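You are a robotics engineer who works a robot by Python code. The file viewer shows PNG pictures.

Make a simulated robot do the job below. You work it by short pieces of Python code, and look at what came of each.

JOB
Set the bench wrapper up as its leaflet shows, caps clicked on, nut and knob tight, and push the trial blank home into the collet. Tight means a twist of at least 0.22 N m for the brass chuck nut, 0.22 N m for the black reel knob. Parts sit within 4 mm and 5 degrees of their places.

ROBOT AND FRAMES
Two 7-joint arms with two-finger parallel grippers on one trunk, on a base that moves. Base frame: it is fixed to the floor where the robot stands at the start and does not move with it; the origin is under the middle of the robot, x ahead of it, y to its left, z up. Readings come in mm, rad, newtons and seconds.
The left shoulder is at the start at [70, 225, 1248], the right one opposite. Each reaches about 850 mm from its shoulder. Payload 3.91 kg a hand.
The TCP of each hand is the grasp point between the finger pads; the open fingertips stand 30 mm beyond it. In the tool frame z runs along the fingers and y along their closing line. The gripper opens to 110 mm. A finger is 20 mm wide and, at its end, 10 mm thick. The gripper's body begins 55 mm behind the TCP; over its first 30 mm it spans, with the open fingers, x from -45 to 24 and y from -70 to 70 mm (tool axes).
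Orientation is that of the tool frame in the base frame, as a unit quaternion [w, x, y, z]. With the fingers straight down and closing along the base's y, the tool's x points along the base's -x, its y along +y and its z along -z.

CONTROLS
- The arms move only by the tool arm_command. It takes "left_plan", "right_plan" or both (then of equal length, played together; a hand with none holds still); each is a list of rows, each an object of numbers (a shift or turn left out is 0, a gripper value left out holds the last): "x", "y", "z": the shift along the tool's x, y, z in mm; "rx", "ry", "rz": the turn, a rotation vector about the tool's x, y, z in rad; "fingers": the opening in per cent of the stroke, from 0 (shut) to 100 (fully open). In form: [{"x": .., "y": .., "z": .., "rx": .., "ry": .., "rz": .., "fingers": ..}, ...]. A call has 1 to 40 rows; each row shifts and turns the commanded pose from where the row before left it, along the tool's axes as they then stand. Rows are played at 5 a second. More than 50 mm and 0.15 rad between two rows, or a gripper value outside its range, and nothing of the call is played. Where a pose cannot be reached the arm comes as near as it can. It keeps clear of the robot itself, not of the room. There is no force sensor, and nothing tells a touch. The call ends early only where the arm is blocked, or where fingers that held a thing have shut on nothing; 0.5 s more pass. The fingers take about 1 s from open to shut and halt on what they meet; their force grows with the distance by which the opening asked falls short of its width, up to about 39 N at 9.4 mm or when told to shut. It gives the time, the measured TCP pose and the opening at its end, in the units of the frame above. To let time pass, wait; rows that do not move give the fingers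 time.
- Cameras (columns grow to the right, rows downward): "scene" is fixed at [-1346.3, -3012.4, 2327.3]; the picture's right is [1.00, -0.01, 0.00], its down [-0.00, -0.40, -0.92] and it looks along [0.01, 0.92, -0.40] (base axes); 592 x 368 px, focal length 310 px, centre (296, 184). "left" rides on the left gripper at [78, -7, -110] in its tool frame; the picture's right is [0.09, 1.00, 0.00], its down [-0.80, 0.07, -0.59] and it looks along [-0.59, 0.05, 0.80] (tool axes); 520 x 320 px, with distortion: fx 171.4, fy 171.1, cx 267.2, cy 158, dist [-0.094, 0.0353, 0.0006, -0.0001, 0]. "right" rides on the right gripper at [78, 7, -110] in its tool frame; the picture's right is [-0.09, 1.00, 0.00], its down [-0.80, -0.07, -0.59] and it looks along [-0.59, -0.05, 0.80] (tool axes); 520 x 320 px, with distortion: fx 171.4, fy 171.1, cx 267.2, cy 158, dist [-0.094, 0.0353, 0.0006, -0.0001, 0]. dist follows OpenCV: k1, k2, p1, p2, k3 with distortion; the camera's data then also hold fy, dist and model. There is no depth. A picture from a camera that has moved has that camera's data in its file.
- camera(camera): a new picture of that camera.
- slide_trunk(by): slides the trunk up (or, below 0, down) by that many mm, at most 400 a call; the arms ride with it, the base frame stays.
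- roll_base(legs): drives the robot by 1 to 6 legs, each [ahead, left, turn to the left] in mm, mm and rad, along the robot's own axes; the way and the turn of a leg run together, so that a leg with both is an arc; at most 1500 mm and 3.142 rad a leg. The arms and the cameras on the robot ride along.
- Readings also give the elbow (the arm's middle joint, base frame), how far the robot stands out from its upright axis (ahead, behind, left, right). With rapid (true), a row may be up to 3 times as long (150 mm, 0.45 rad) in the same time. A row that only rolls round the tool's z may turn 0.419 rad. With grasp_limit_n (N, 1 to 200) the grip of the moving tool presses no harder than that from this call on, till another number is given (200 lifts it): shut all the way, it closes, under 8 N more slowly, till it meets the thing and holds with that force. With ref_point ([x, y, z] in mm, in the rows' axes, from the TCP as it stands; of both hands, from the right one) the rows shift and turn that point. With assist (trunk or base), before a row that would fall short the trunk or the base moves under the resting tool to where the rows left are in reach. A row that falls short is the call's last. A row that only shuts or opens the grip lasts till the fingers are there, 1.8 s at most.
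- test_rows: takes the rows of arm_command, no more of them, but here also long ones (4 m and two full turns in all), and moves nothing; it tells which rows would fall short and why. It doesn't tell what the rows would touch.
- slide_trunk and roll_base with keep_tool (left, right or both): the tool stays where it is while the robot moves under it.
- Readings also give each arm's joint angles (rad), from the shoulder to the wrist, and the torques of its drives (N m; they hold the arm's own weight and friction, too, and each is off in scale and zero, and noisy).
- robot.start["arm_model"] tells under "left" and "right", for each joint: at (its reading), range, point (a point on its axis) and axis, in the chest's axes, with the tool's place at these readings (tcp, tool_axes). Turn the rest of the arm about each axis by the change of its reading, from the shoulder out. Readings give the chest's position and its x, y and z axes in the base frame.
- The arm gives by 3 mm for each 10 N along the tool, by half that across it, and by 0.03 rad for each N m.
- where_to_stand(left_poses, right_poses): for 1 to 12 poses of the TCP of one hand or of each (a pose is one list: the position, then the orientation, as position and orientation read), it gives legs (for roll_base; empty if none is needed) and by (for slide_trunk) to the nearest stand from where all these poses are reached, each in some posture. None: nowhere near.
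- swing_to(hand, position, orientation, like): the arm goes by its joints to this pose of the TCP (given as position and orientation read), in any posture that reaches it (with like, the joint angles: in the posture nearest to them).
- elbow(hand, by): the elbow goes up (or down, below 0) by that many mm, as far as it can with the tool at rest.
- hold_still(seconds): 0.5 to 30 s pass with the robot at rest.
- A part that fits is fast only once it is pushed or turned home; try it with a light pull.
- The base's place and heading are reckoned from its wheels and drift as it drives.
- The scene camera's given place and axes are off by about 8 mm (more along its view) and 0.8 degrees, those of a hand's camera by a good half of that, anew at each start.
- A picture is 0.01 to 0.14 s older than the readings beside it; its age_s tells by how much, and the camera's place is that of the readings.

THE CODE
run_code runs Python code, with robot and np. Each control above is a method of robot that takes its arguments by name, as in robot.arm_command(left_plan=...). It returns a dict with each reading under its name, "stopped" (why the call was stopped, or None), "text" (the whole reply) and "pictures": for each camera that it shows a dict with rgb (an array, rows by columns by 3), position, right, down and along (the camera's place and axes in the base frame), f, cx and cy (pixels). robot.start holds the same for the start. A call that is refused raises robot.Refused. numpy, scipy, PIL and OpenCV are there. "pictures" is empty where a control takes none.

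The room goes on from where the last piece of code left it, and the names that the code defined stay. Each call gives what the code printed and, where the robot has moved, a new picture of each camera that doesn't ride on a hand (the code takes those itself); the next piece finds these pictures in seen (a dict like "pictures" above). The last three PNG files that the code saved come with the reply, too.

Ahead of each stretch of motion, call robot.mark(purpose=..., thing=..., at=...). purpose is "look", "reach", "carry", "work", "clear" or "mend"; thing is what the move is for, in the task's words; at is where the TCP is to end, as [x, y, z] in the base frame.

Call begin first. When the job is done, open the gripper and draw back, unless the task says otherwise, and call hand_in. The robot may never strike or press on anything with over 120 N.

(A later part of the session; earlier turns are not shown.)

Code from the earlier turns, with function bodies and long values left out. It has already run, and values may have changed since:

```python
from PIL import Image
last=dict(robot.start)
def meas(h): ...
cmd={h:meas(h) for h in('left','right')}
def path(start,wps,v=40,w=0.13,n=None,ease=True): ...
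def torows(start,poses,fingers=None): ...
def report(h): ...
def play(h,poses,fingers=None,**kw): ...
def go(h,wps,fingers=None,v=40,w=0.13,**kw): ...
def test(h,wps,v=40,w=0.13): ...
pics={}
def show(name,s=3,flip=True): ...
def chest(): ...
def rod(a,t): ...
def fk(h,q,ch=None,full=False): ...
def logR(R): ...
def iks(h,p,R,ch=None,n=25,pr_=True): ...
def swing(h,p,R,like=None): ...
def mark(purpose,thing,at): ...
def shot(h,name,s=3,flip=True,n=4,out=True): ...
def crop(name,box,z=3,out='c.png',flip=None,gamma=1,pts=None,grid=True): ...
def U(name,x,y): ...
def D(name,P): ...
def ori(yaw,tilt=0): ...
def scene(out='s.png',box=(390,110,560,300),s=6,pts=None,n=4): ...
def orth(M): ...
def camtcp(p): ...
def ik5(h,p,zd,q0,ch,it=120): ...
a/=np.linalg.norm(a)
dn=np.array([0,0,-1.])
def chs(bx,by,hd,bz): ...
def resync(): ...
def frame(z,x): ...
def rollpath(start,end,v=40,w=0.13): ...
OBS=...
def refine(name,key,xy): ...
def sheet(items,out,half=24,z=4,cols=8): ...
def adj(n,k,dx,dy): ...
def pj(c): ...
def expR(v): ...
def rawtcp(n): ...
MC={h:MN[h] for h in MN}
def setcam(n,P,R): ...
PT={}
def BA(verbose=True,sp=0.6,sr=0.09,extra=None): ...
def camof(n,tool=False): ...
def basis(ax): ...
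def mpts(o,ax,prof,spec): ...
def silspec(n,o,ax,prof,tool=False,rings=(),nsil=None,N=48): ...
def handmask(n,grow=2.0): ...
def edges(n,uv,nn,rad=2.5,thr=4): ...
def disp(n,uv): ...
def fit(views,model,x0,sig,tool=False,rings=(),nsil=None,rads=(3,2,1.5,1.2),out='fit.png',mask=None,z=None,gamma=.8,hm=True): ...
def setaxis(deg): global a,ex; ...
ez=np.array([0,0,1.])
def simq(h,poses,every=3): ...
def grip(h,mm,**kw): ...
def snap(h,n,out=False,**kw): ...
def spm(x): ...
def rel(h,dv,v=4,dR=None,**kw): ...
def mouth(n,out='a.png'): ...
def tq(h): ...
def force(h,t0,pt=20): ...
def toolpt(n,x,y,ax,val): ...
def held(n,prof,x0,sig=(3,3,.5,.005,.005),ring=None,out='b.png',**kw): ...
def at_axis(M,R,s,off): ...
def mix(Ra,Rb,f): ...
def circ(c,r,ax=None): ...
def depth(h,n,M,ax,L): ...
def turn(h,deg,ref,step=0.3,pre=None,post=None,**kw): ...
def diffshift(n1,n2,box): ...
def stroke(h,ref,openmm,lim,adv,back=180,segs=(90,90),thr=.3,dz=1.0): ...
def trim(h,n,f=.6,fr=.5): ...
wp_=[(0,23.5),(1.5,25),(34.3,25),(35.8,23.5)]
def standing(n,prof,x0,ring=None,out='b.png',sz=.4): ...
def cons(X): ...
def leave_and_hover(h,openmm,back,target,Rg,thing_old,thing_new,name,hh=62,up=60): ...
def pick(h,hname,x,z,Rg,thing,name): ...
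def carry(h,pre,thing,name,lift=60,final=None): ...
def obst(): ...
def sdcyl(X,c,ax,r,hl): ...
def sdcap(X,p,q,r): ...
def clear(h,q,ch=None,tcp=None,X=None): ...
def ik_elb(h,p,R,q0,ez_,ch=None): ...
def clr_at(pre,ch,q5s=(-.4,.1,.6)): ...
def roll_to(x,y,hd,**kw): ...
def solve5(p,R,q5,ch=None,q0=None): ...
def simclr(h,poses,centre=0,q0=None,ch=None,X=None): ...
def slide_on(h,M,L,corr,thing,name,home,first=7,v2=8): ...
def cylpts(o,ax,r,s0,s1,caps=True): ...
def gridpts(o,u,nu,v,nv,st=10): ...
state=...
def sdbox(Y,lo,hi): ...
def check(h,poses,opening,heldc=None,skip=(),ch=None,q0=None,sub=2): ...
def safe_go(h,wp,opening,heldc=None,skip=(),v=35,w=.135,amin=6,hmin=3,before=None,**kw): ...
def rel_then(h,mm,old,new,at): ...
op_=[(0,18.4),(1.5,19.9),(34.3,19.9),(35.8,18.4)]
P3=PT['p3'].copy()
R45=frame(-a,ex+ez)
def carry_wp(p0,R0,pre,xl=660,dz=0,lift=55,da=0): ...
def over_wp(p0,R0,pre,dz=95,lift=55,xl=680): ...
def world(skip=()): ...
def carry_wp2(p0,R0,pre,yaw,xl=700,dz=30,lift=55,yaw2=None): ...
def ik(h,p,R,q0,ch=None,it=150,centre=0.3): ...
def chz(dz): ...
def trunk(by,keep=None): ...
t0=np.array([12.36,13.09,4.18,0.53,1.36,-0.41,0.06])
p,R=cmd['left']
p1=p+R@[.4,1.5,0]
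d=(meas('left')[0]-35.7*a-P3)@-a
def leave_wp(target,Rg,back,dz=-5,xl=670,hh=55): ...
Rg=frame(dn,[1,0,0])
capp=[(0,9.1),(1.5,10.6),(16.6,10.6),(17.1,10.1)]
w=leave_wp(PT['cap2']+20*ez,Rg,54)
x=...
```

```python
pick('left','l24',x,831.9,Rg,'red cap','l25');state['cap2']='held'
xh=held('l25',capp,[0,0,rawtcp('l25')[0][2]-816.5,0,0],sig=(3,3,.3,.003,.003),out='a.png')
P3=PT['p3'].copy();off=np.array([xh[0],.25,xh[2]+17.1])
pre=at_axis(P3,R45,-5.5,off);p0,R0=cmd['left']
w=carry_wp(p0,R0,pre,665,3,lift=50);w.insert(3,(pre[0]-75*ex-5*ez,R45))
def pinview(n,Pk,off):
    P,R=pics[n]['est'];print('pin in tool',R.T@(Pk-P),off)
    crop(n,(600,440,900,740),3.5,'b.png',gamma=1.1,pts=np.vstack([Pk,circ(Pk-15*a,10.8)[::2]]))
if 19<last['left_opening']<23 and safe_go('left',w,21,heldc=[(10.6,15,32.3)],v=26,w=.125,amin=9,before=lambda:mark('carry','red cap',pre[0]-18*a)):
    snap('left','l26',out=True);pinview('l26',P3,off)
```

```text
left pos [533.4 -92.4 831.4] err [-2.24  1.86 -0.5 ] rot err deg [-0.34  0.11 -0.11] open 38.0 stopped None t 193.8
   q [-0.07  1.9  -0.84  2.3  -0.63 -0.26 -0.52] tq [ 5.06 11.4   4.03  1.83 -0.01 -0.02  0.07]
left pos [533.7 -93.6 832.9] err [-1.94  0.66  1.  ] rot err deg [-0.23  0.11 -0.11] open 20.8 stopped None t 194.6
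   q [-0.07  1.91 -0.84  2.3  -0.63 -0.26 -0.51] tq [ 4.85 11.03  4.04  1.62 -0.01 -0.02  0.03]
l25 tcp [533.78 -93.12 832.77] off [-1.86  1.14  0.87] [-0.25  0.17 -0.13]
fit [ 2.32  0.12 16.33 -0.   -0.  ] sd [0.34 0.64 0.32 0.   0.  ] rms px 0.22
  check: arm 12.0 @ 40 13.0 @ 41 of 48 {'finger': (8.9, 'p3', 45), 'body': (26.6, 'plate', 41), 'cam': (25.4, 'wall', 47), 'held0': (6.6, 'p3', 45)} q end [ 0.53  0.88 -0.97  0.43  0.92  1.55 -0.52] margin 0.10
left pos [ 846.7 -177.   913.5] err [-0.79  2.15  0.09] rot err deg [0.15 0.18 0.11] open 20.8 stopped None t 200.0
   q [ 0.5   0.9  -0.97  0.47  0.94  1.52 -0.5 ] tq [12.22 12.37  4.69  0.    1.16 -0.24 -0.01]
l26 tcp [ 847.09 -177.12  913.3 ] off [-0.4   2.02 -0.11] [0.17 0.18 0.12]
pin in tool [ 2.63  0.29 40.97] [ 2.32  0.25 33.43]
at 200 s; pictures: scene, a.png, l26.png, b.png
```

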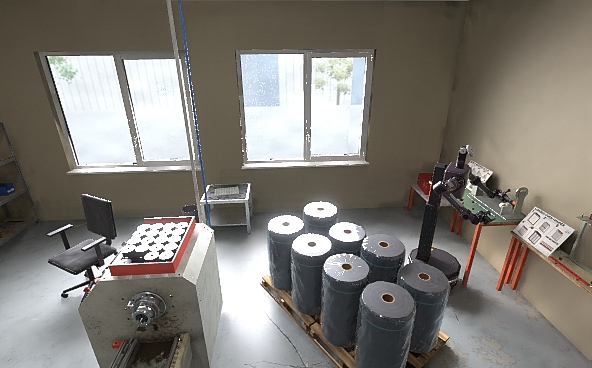

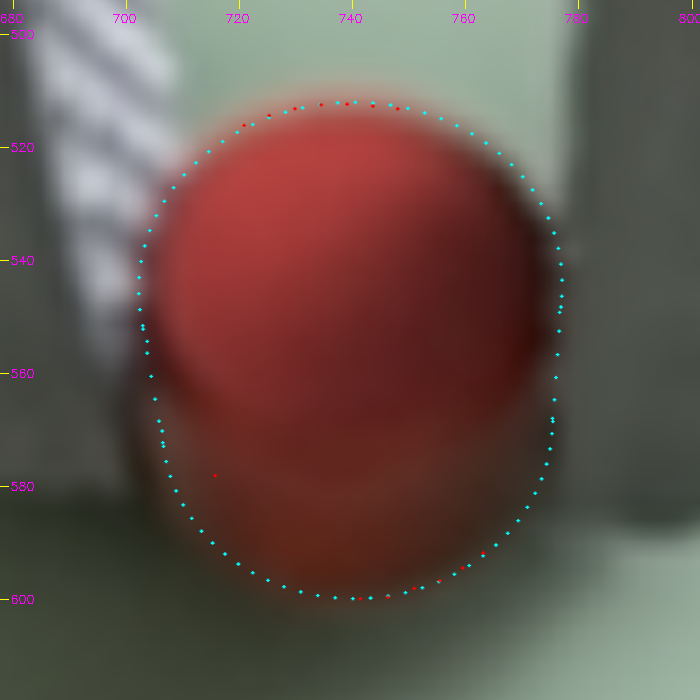

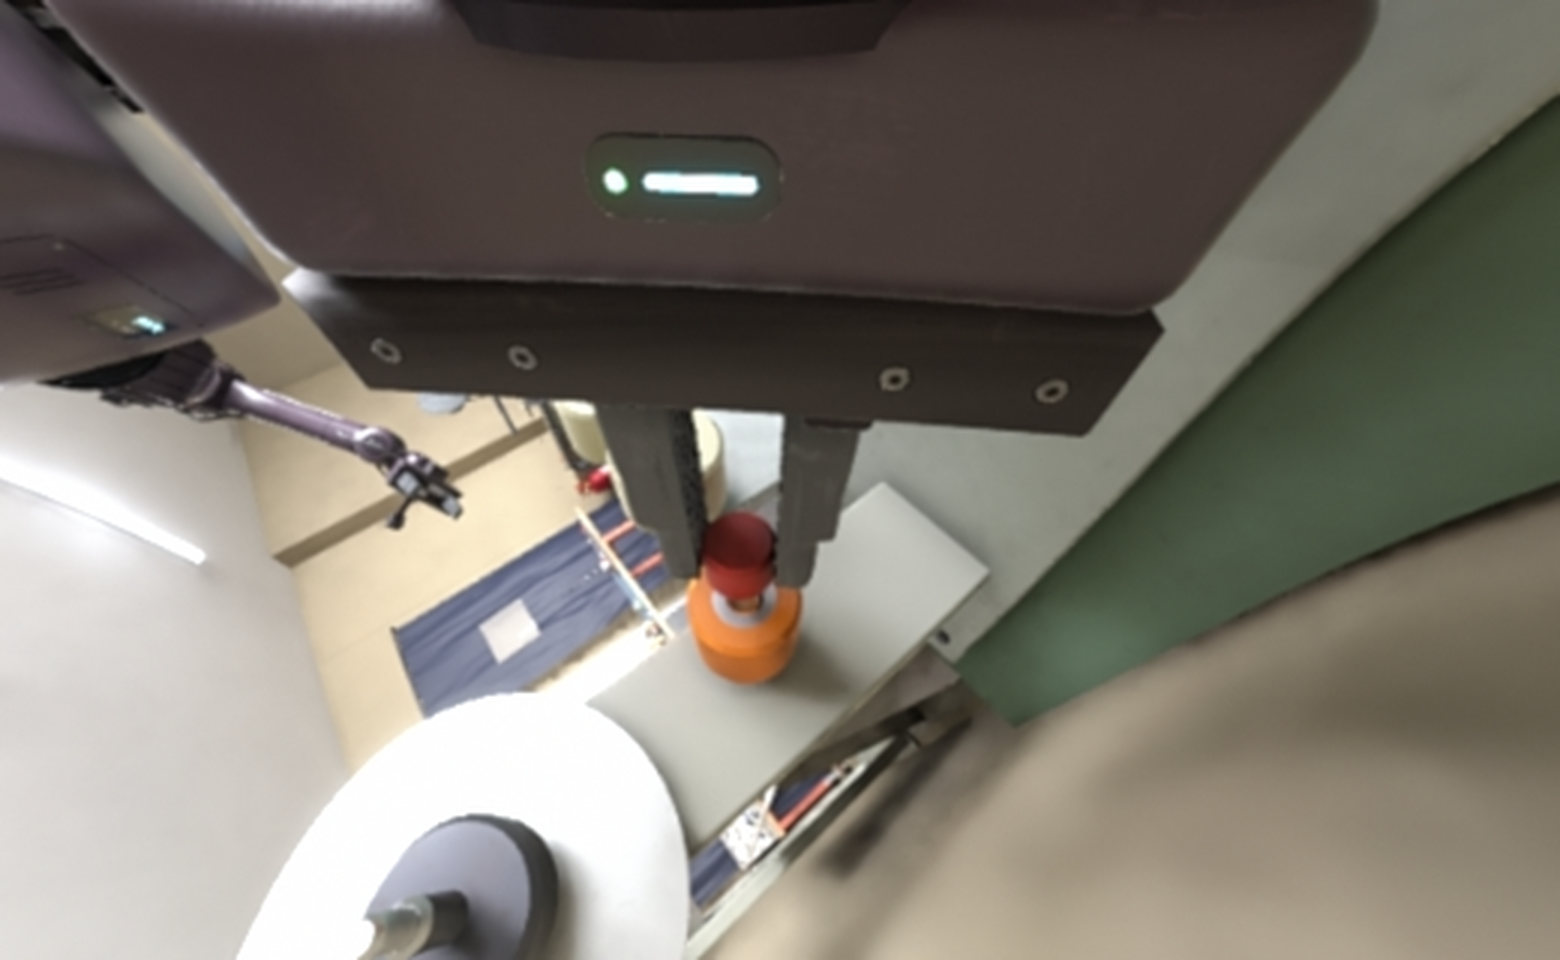

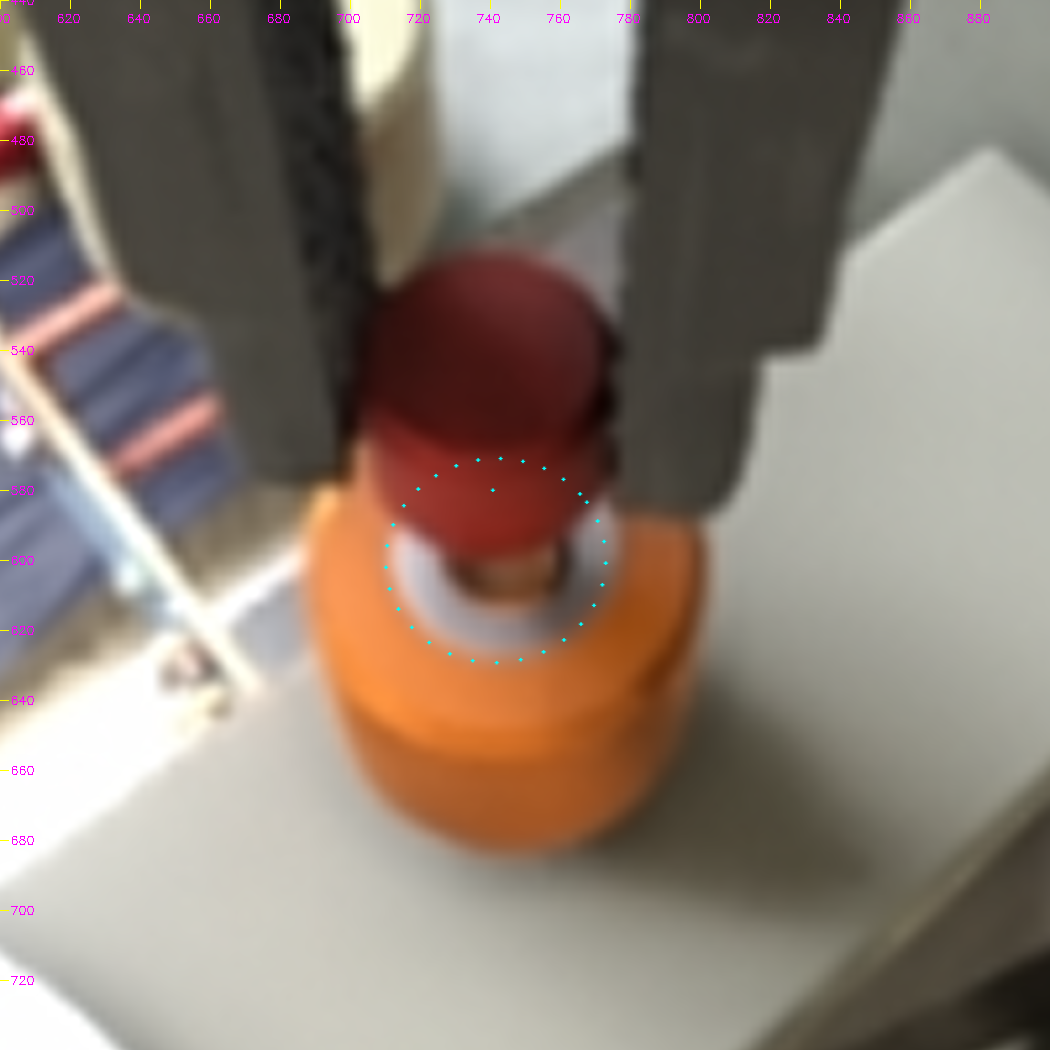

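```python
def roller_in_tool(n,Pk,prof,off):
    P,R=pics[n]['est'];c=R.T@(Pk-14.7*a-P);axt=R.T@-a
    t,Rm=MC['left'];cp=disp(n,pj((np.array([[off[0],off[1],off[2]-3]])-t)@Rm))[0]
    x=fit([n],lambda x:(x[:3],axt,prof+[(0,10.8)]),c,[3,3,.6],tool=True,rings=(4,),nsil=4,rads=(2,1.5,1),out='a.png',mask=lambda n,sp,d:(np.hypot(*(d-cp).T)>40)&(d[:,1]>cp[1]+8))
    pin=x-14.7*axt+R.T@(0.4*ez)
    xc=held(n,capp,[off[0],off[1],off[2]-17.1,0,0],sig=(2,.3,.2,.003,.003),out='c.png',hm=False,mask=lambda n,sp,d:np.abs(d[:,0]-cp[0])<30)
    print('pin',pin,'cap',xc[:3],'corr',(pin-xc[:3])[:2]);return (pin-xc[:3])[:2],pin[2]-xc[2]-17.1
corr,gap=roller_in_tool('l26',P3,op_,off);print(gap)
```

```text
fit [ 2.26 -0.7  55.65] sd [0.2  0.11 0.54] rms px 0.25
fit [ 2.41  0.29 16.33 -0.    0.  ] sd [0.16 0.16 0.2  0.   0.  ] rms px 0.15
pin [ 2.53 -0.47 40.94] cap [ 2.41  0.29 16.33] corr [ 0.13 -0.76]
7.514354082384884
at 200 s; pictures: a.png, c.png
```

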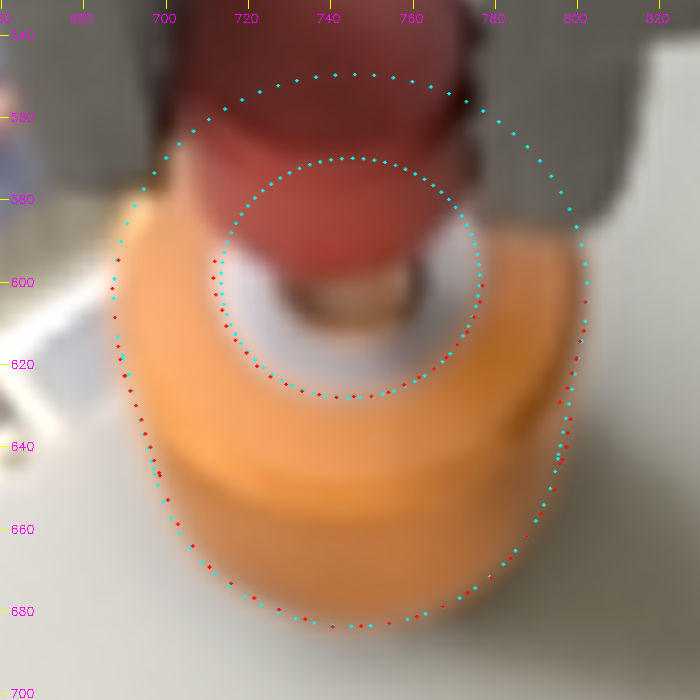

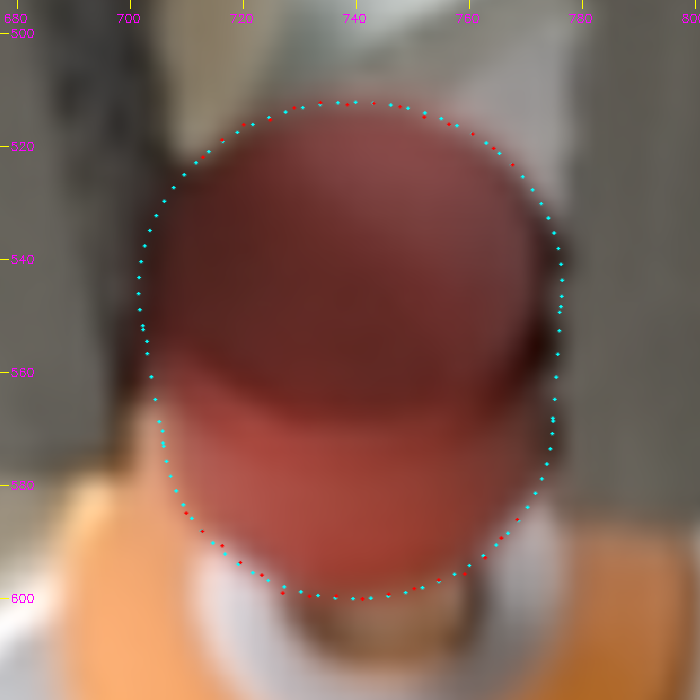

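```python
t0=tq('left');p,R=cmd['left'];p1=p+R@[corr[0],corr[1],0]
mark('work','red cap',p1-(gap+14)*a)
go('left',[(p1-3*a,R),(p1-(gap+7)*a,R)],v=4);F=force('left',t0)
snap('left','l27');depth('left','l27',P3,-a,off[2]);pinview('l27',P3,off)
print('cap shift',diffshift('l26','l27',(705,505,775,585)))
```

```text
left pos [ 848.2 -191.2  912.4] err [-0.82  2.39 -0.56] rot err deg [-0.15  0.17 -0.02] open 20.8 stopped None t 201.7
   q [ 0.53  0.88 -1.    0.47  0.94  1.5  -0.51] tq [12.33 11.19  4.25 -0.2   0.88 -0.6   0.  ]
   force by hand (ex,a,z) [ 2.54 -2.14 -2.62] dtq7 0.01
l27 tcp [ 848.77 -190.94  912.31] off [-0.25  2.66 -0.64] [-0.1   0.14 -0.05]
   depth 6.3 cmd depth 9.0 axis in tool [2.69 1.37]
pin in tool [ 2.69  1.37 27.08] [ 2.32  0.25 33.43]
cap shift (array([-0.01,  0.5 ], dtype=float32), 0.951)
at 202 s; pictures: scene, b.png
```

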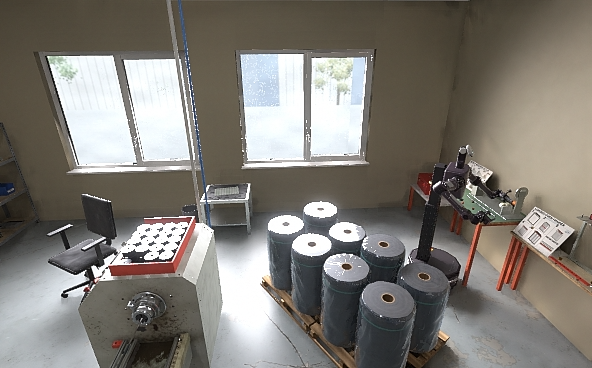

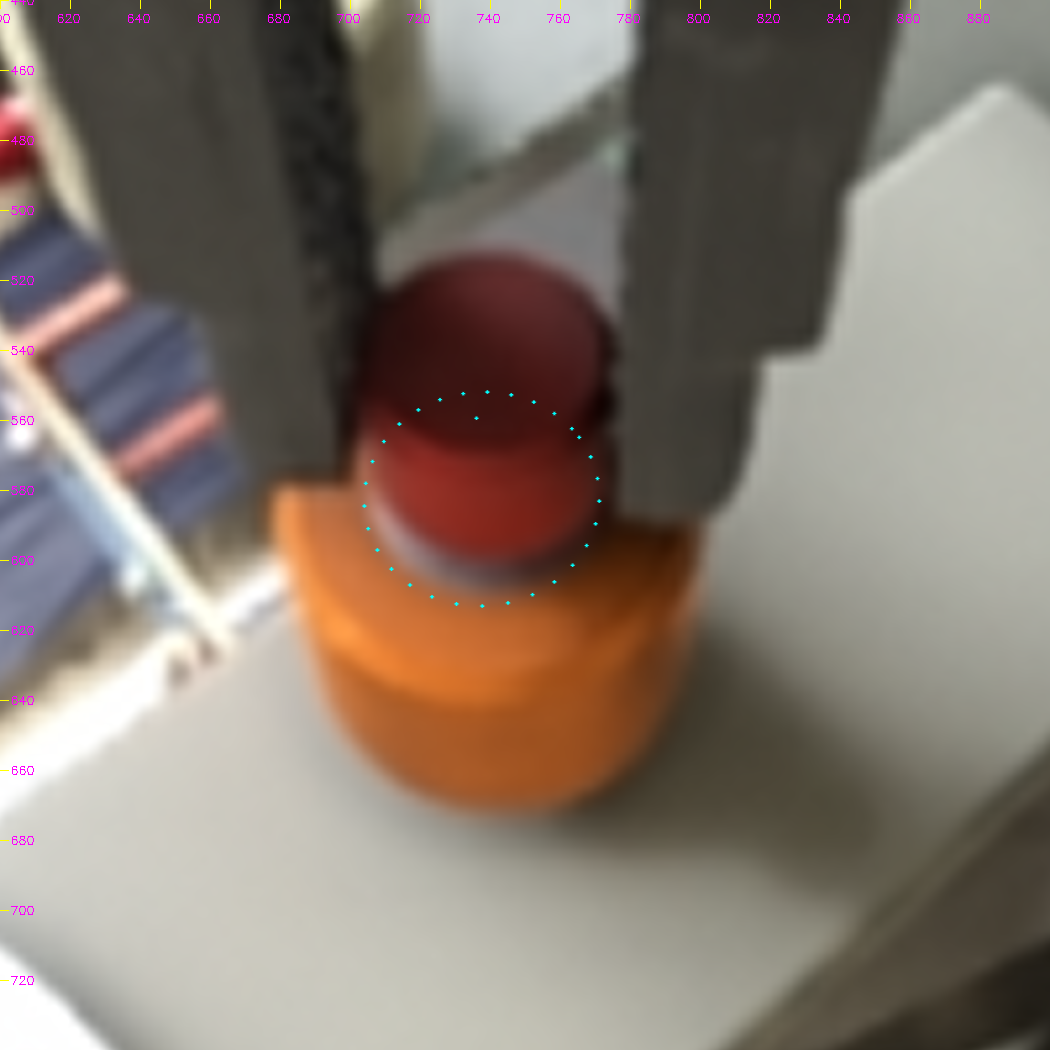

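```python
rel('left',-15*a+1.1*cmd['left'][1][:,1],v=3.5);F=force('left',t0)
snap('left','l28');depth('left','l28',P3,-a,off[2]);pinview('l28',P3,off)
print('cap shift',diffshift('l27','l28',(705,505,775,585)))
```

```text
left pos [ 849.6 -196.6  912.4] err [ 0.43 12.01 -1.34] rot err deg [ 0.01 -0.    0.23] open 20.8 stopped None t 203.0
   q [ 0.54  0.89 -1.06  0.49  0.98  1.45 -0.48] tq [13.68  4.95  3.1   4.56  1.05 -0.23  0.08]
   force by hand (ex,a,z) [  0.37 -14.59  -2.01] dtq7 0.09
l28 tcp [ 849.15 -196.97  912.91] off [-0.02 11.65 -0.82] [-0.03  0.02  0.25]
   depth 12.4 cmd depth 24.0 axis in tool [2.21 1.05]
pin in tool [ 2.21  1.05 21.04] [ 2.32  0.25 33.43]
cap shift (array([0.21, 0.59], dtype=float32), 0.98)
at 203 s; pictures: scene, b.png
```

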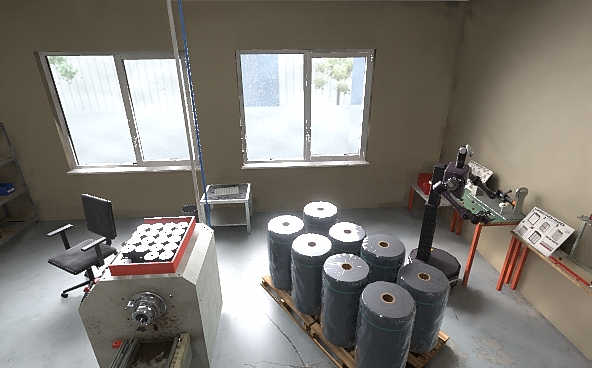

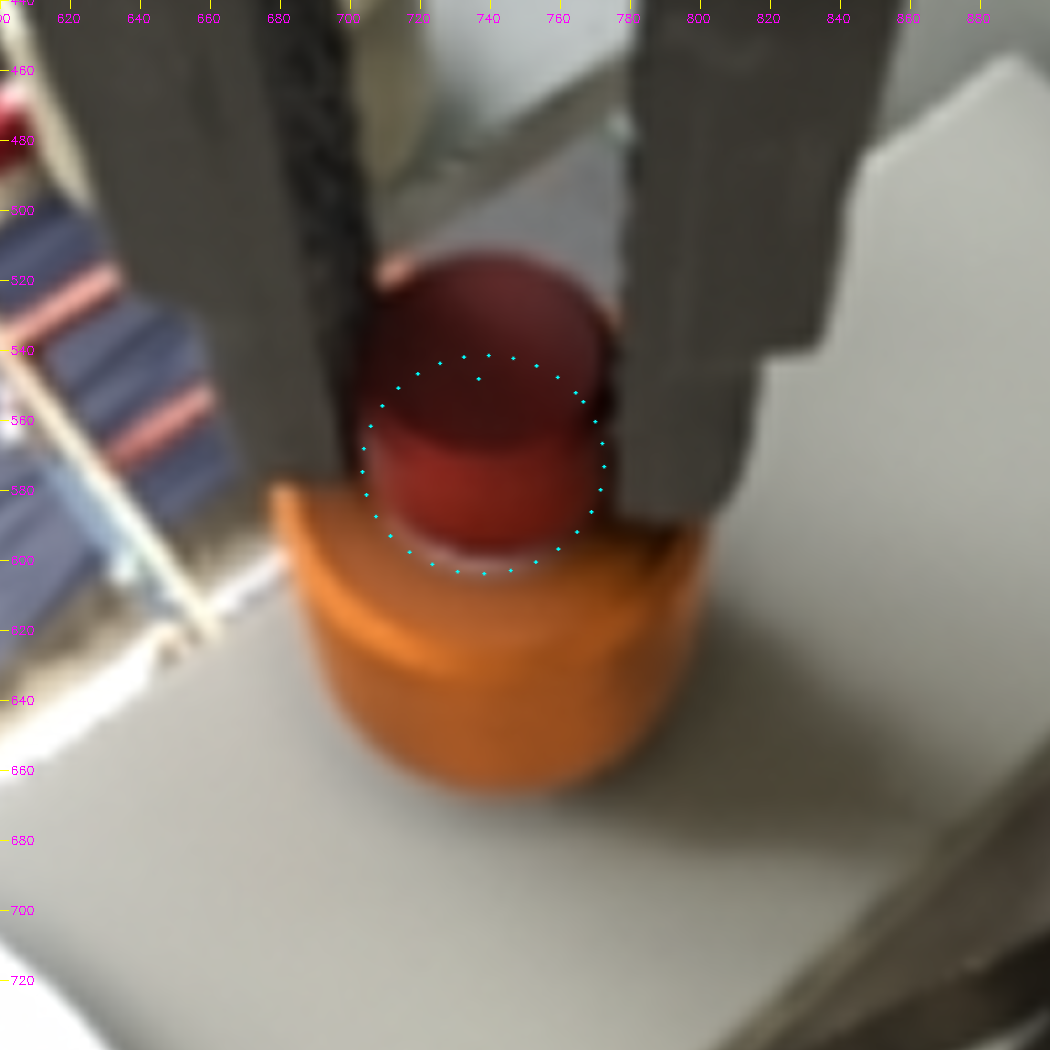

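```python
rel('left',-5*a,v=2.5);F=force('left',t0)
snap('left','l29');depth('left','l29',P3,-a,off[2])
print('cap shift',diffshift('l28','l29',(705,505,775,585)),'roller',diffshift('l28','l29',(690,610,800,690)),'hub',diffshift('l28','l29',(300,780,600,940)))
rel('left',18.5*a,v=6);F=force('left',t0)
snap('left','l30');depth('left','l30',P3,-a,off[2]);pinview('l30',P3,off)
print('cap shift',diffshift('l29','l30',(705,505,775,585)),'roller',diffshift('l29','l30',(690,610,800,690)),'hub',diffshift('l29','l30',(300,780,600,940)))
```

```text
left pos [ 849.6 -196.6  912.5] err [ 0.12 17.   -1.24] rot err deg [0.25 0.01 0.5 ] open 20.8 stopped None t 203.8
   q [ 0.55  0.9  -1.08  0.5   0.99  1.43 -0.47] tq [18.09  0.64  3.37  7.27  1.14 -0.8   0.09]
   force by hand (ex,a,z) [  2.92 -24.88  -0.36] dtq7 0.10
l29 tcp [ 848.99 -196.56  912.28] off [-0.49 17.05 -1.46] [ 0.23 -0.03  0.46]
   depth 12.0 cmd depth 29.0 axis in tool [2.76 1.53]
cap shift (array([ 0.12, -0.83], dtype=float32), 0.966) roller (array([-0.09, -0.13], dtype=float32), 0.997) hub (array([-1.  ,  0.03], dtype=float32), 0.999)
left pos [ 849.8 -196.6  912.4] err [ 1.47 -1.46 -1.34] rot err deg [0.17 0.26 0.03] open 20.8 stopped None t 205.0
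   q [ 0.53  0.9  -1.04  0.49  0.97  1.47 -0.49] tq [11.69 12.7   4.81 -0.25  1.01 -0.47  0.02]
   force by hand (ex,a,z) [ 1.44  0.18 -1.07] dtq7 0.03
l30 tcp [ 849.27 -197.07  912.56] off [ 0.94 -1.93 -1.17] [0.17 0.2  0.01]
   depth 12.5 cmd depth 10.5 axis in tool [2.49 1.37]
pin in tool [ 2.49  1.37 20.91] [ 2.32  0.25 33.43]
cap shift (array([-0.15,  0.37], dtype=float32), 0.968) roller (array([0.57, 0.18], dtype=float32), 0.994) hub (array([-0.69, -0.57], dtype=float32), 0.999)
at 205 s; pictures: scene, b.png
```

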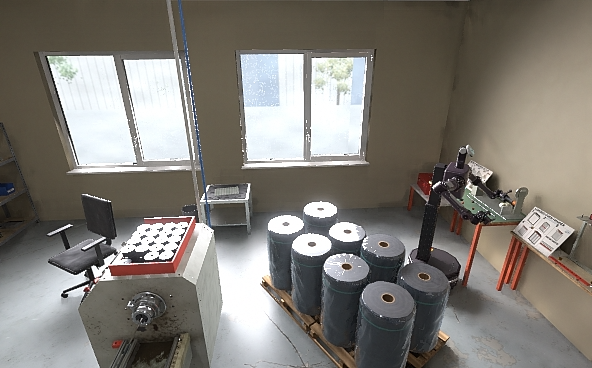

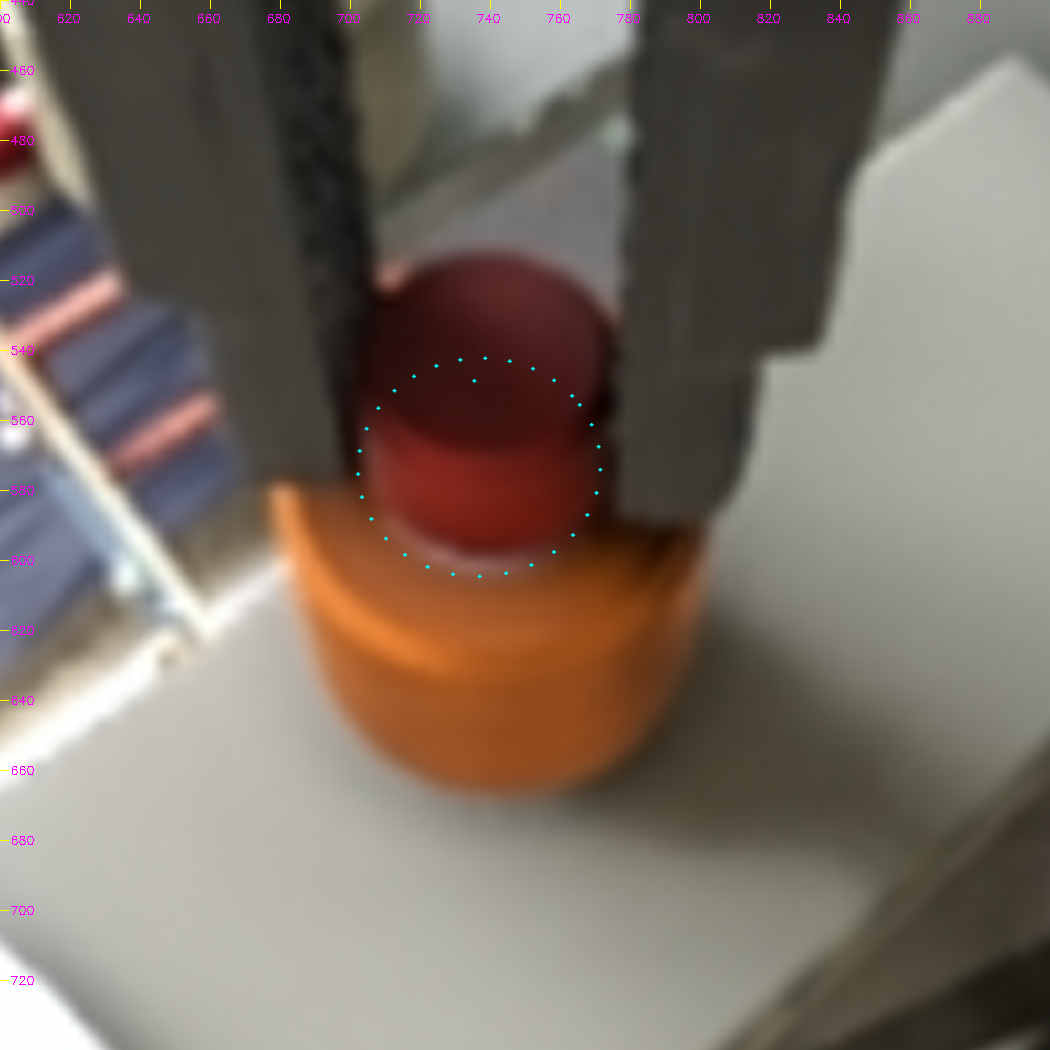

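```python
rel('left',4*a,v=2);F=force('left',t0)
snap('left','l31');depth('left','l31',P3,-a,off[2])
print('cap shift',diffshift('l30','l31',(705,505,775,585)),'roller',diffshift('l30','l31',(690,610,800,690)),'hub',diffshift('l30','l31',(300,780,600,940)))
```

```text
left pos [ 847.9 -190.9  913.7] err [-0.19  0.25 -0.04] rot err deg [0.14 0.33 0.11] open 20.8 stopped None t 206.7
   q [ 0.52  0.9  -1.02  0.5   0.97  1.48 -0.49] tq [12.38 12.76  5.16  0.49  1.42 -0.15  0.02]
   force by hand (ex,a,z) [-1.23  0.35  2.21] dtq7 0.03
l31 tcp [ 848.37 -190.55  913.32] off [ 0.29  0.6  -0.42] [0.13 0.25 0.1 ]
   depth 5.9 cmd depth 6.5 axis in tool [2.27 0.53]
cap shift (array([ 0.67, -0.32], dtype=float32), 0.968) roller (array([1.8 , 5.24], dtype=float32), 0.976) hub (array([12.47, -0.27], dtype=float32), 0.971)
at 207 s; pictures: scene
```

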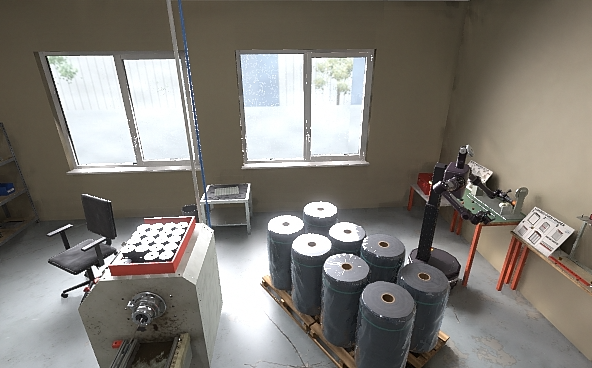

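```python
import io,contextlib
def quiet(f,*a_,**k):
    with contextlib.redirect_stdout(io.StringIO()): return f(*a_,**k)
def stepz(h,dz,M,L,t0,lat=(0,0),v=3,tag=None):
    p,R=cmd[h];r=quiet(rel,h,R@np.array([lat[0],lat[1],dz]),v=v);F=quiet(force,h,t0);n=tag or 'tmp';quiet(snap,h,n,n_=None) if False else quiet(snap,h,n)
    P,Rm=rawtcp(n);ax=R[:,2];d=(P+ax*L-M)@ax
    print('cmd %.1f depth %.1f'%((cmd[h][0]+ax*L-M)@ax,d),'F tool',R.T@F,'open',last[h+'_opening'],r['stopped']);return d,R.T@F
mark('mend','red cap',cmd['left'][0]-8*a)
stepz('left',-11,P3,off[2],t0,v=6,tag='l32');t0=tq('left')
corr,gap=roller_in_tool('l32',P3,op_,off)
stepz('left',gap+9,P3,off[2],t0,lat=corr*.7,v=5,tag='s0')
prev='s0'
for i,dz in enumerate((4,5,8)):
    d,F=stepz('left',dz,P3,off[2],t0,v=4,tag='s%d'%(i+1));print('     cap',diffshift('s0','s%d'%(i+1),(705,505,775,585)),'hub',diffshift('l28','s%d'%(i+1),(300,780,600,940)))
```

```text
cmd -4.5 depth -4.8 F tool [0.37 0.   0.84] open 20.8 None
fit [ 1.87 -0.95 53.08] sd [0.21 0.11 0.58] rms px 0.24
fit [ 2.4   0.27 16.33 -0.   -0.  ] sd [0.17 0.18 0.2  0.   0.  ] rms px 0.24
pin [ 2.16 -0.68 38.38] cap [ 2.4   0.27 16.33] corr [-0.24 -0.95]
cmd 9.5 depth 7.7 F tool [-1.8  -1.38  0.27] open 20.8 None
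cmd 13.5 depth 10.4 F tool [-0.6  -0.14  2.  ] open 20.8 None
     cap (array([0.06, 0.39], dtype=float32), 0.985) hub (array([0.79, 1.04], dtype=float32), 0.998)
cmd 18.5 depth 10.6 F tool [-0.02 -0.28  8.5 ] open 20.8 None
     cap (array([0.14, 0.69], dtype=float32), 0.987) hub (array([-0.16,  0.91], dtype=float32), 0.998)
cmd 26.5 depth 12.1 F tool [ 2.38 -4.58 20.86] open 20.8 None
     cap (array([0.23, 0.46], dtype=float32), 0.976) hub (array([-1.64,  0.03], dtype=float32), 0.999)
at 211 s; pictures: scene, a.png, c.png
```

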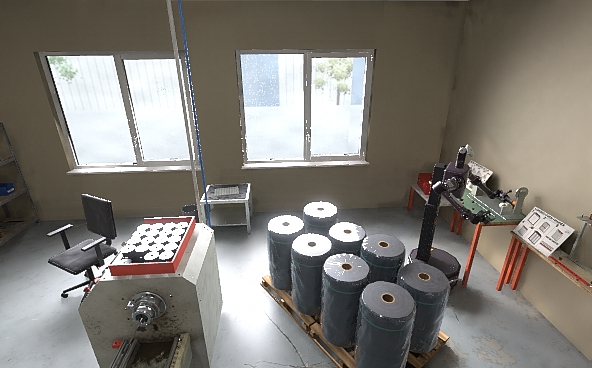

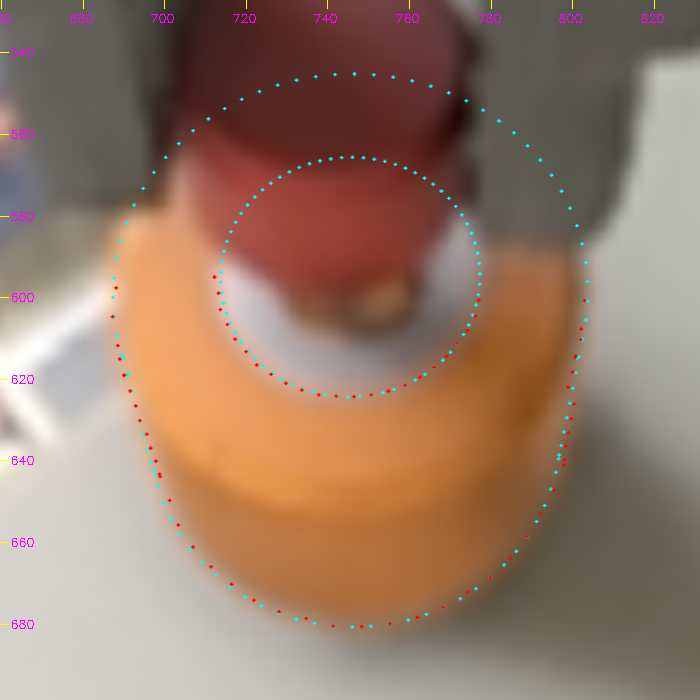

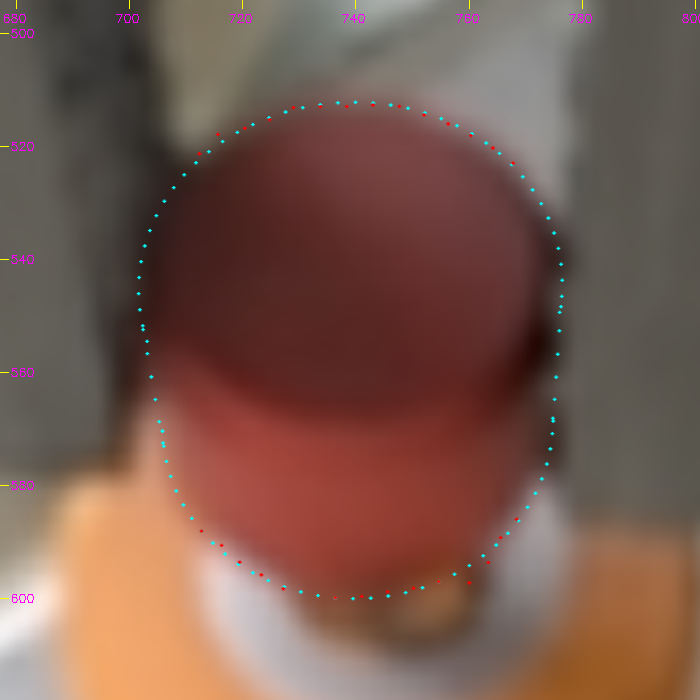

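```python
for i,dz in enumerate((6,5)):
    n='s%d'%(i+4);d,F=stepz('left',dz,P3,off[2],t0,lat=(-.3,.6),v=3,tag=n);cs=diffshift('s0',n,(705,505,775,585));rs=diffshift('s2',n,(690,610,800,690));print('     cap',cs,'hub',diffshift('l28',n,(300,780,600,940)),'roller',rs,tq('left'))
    if cs[0][1]<-2 or rs[0][1]<-1.5:break
Image.fromarray(np.hstack([crop(k,(680,500,810,680),3.8,None,gamma=.8) for k in('s1','s3',n)])).save('a.png')
```

```text
cmd 32.5 depth 14.9 F tool [ 2.2  -0.53 24.65] open 20.9 None
     cap (array([ 0.15, -3.94], dtype=float32), 0.96) hub (array([-5.71, -1.17], dtype=float32), 0.994) roller (array([-0.76, -4.83], dtype=float32), 0.992) [18.71  0.39  4.46  7.76  1.31 -0.73  0.06]
at 212 s; pictures: scene, a.png
```

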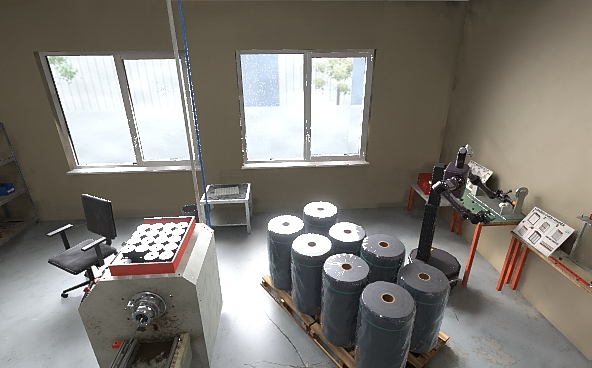

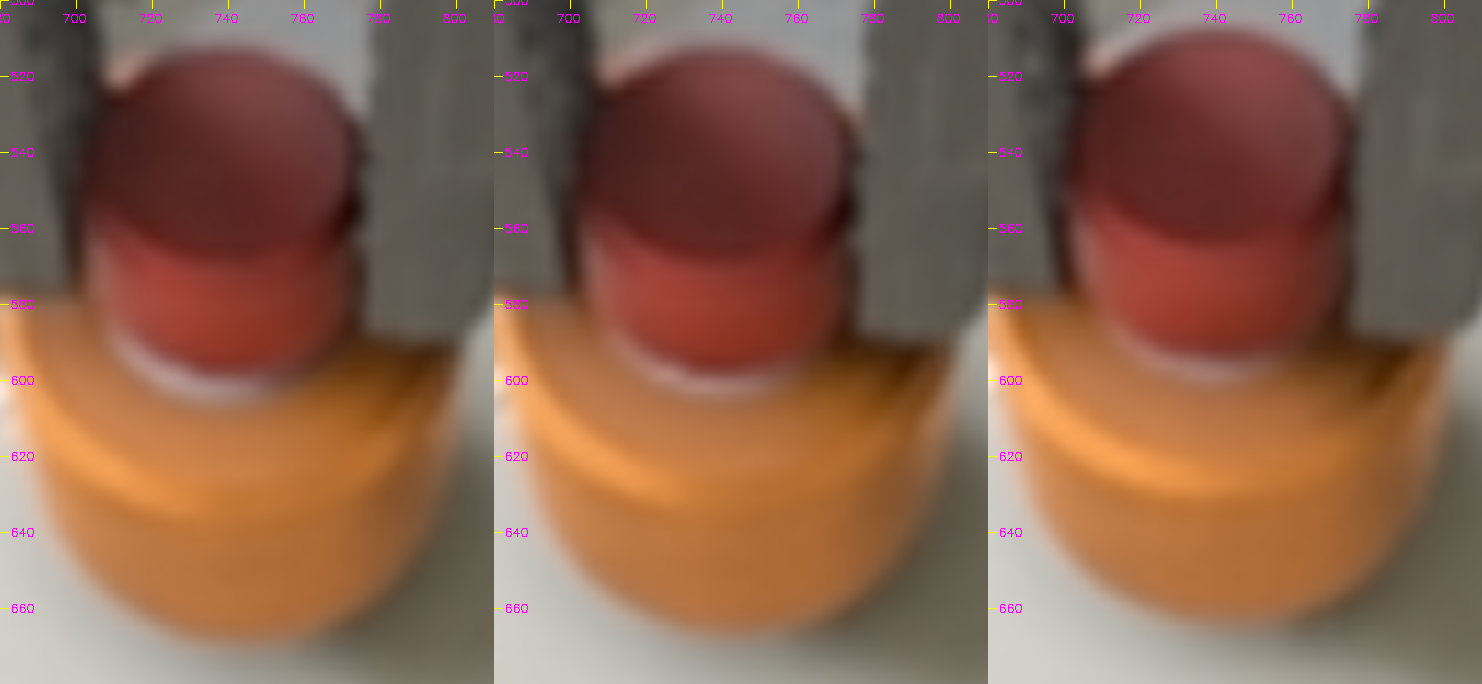

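```python
import time
print(capp, wp_, op_, P3, off, t0)
snap('left','l29',out='a.png')
crop('l29',(600,440,900,740),3.5,'b.png',gamma=1.1)
```

```text
[(0, 9.1), (1.5, 10.6), (16.6, 10.6), (17.1, 10.1)] [(0, 23.5), (1.5, 25), (34.3, 25), (35.8, 23.5)] [(0, 18.4), (1.5, 19.9), (34.3, 19.9), (35.8, 18.4)] [ 851.36 -217.91  915.22] [ 2.32  0.25 33.43] [12.23 12.31  4.06  0.37  1.3  -0.37  0.08]
l29 tcp [ 848.86 -199.48  913.51] off [-0.55 17.58  0.15] [0.34 0.03 0.42]
at 212 s; pictures: l29.png, b.png
```

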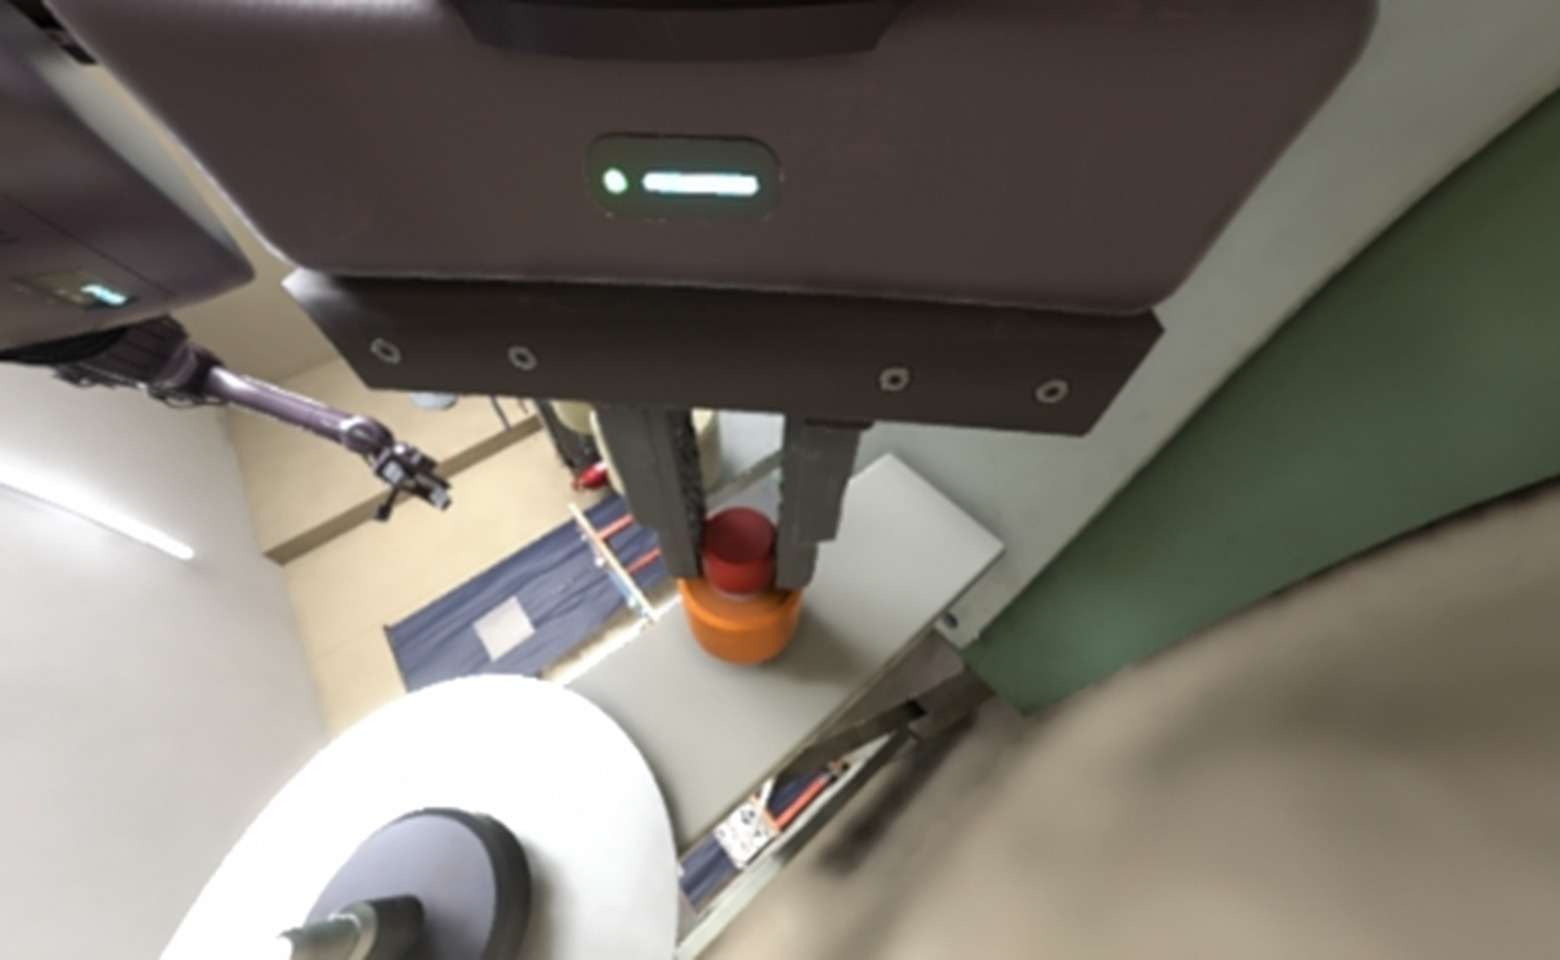

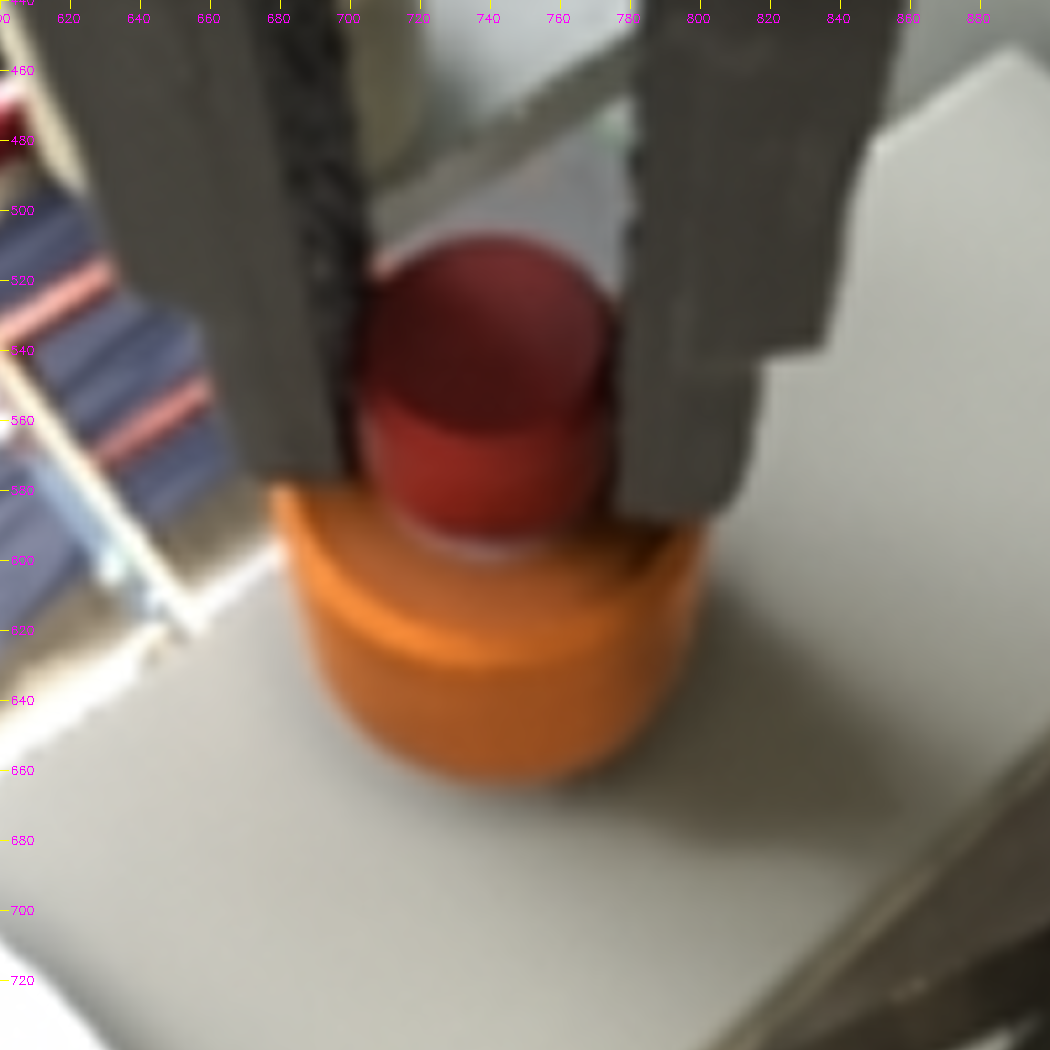

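```python
L=33.43
p,R=cmd['left']
mark('work','red cap (light pull)',p+21.5*a)
stepz('left',-21.5,P3,L,t0,v=6,tag='u0')
print(diffshift('l29','u0',(260,790,560,955)), diffshift('l29','u0',(680,600,820,690)))
crop('u0',(600,440,900,740),3.5,'b.png',gamma=1.1)
```

```text
cmd 11.0 depth 15.1 F tool [-2.55  0.9  -3.49] open 20.6 None
(array([-0.18, -1.2 ], dtype=float32), 0.997) (array([ 0.41, -0.45], dtype=float32), 0.988)
at 213 s; pictures: scene, b.png
```

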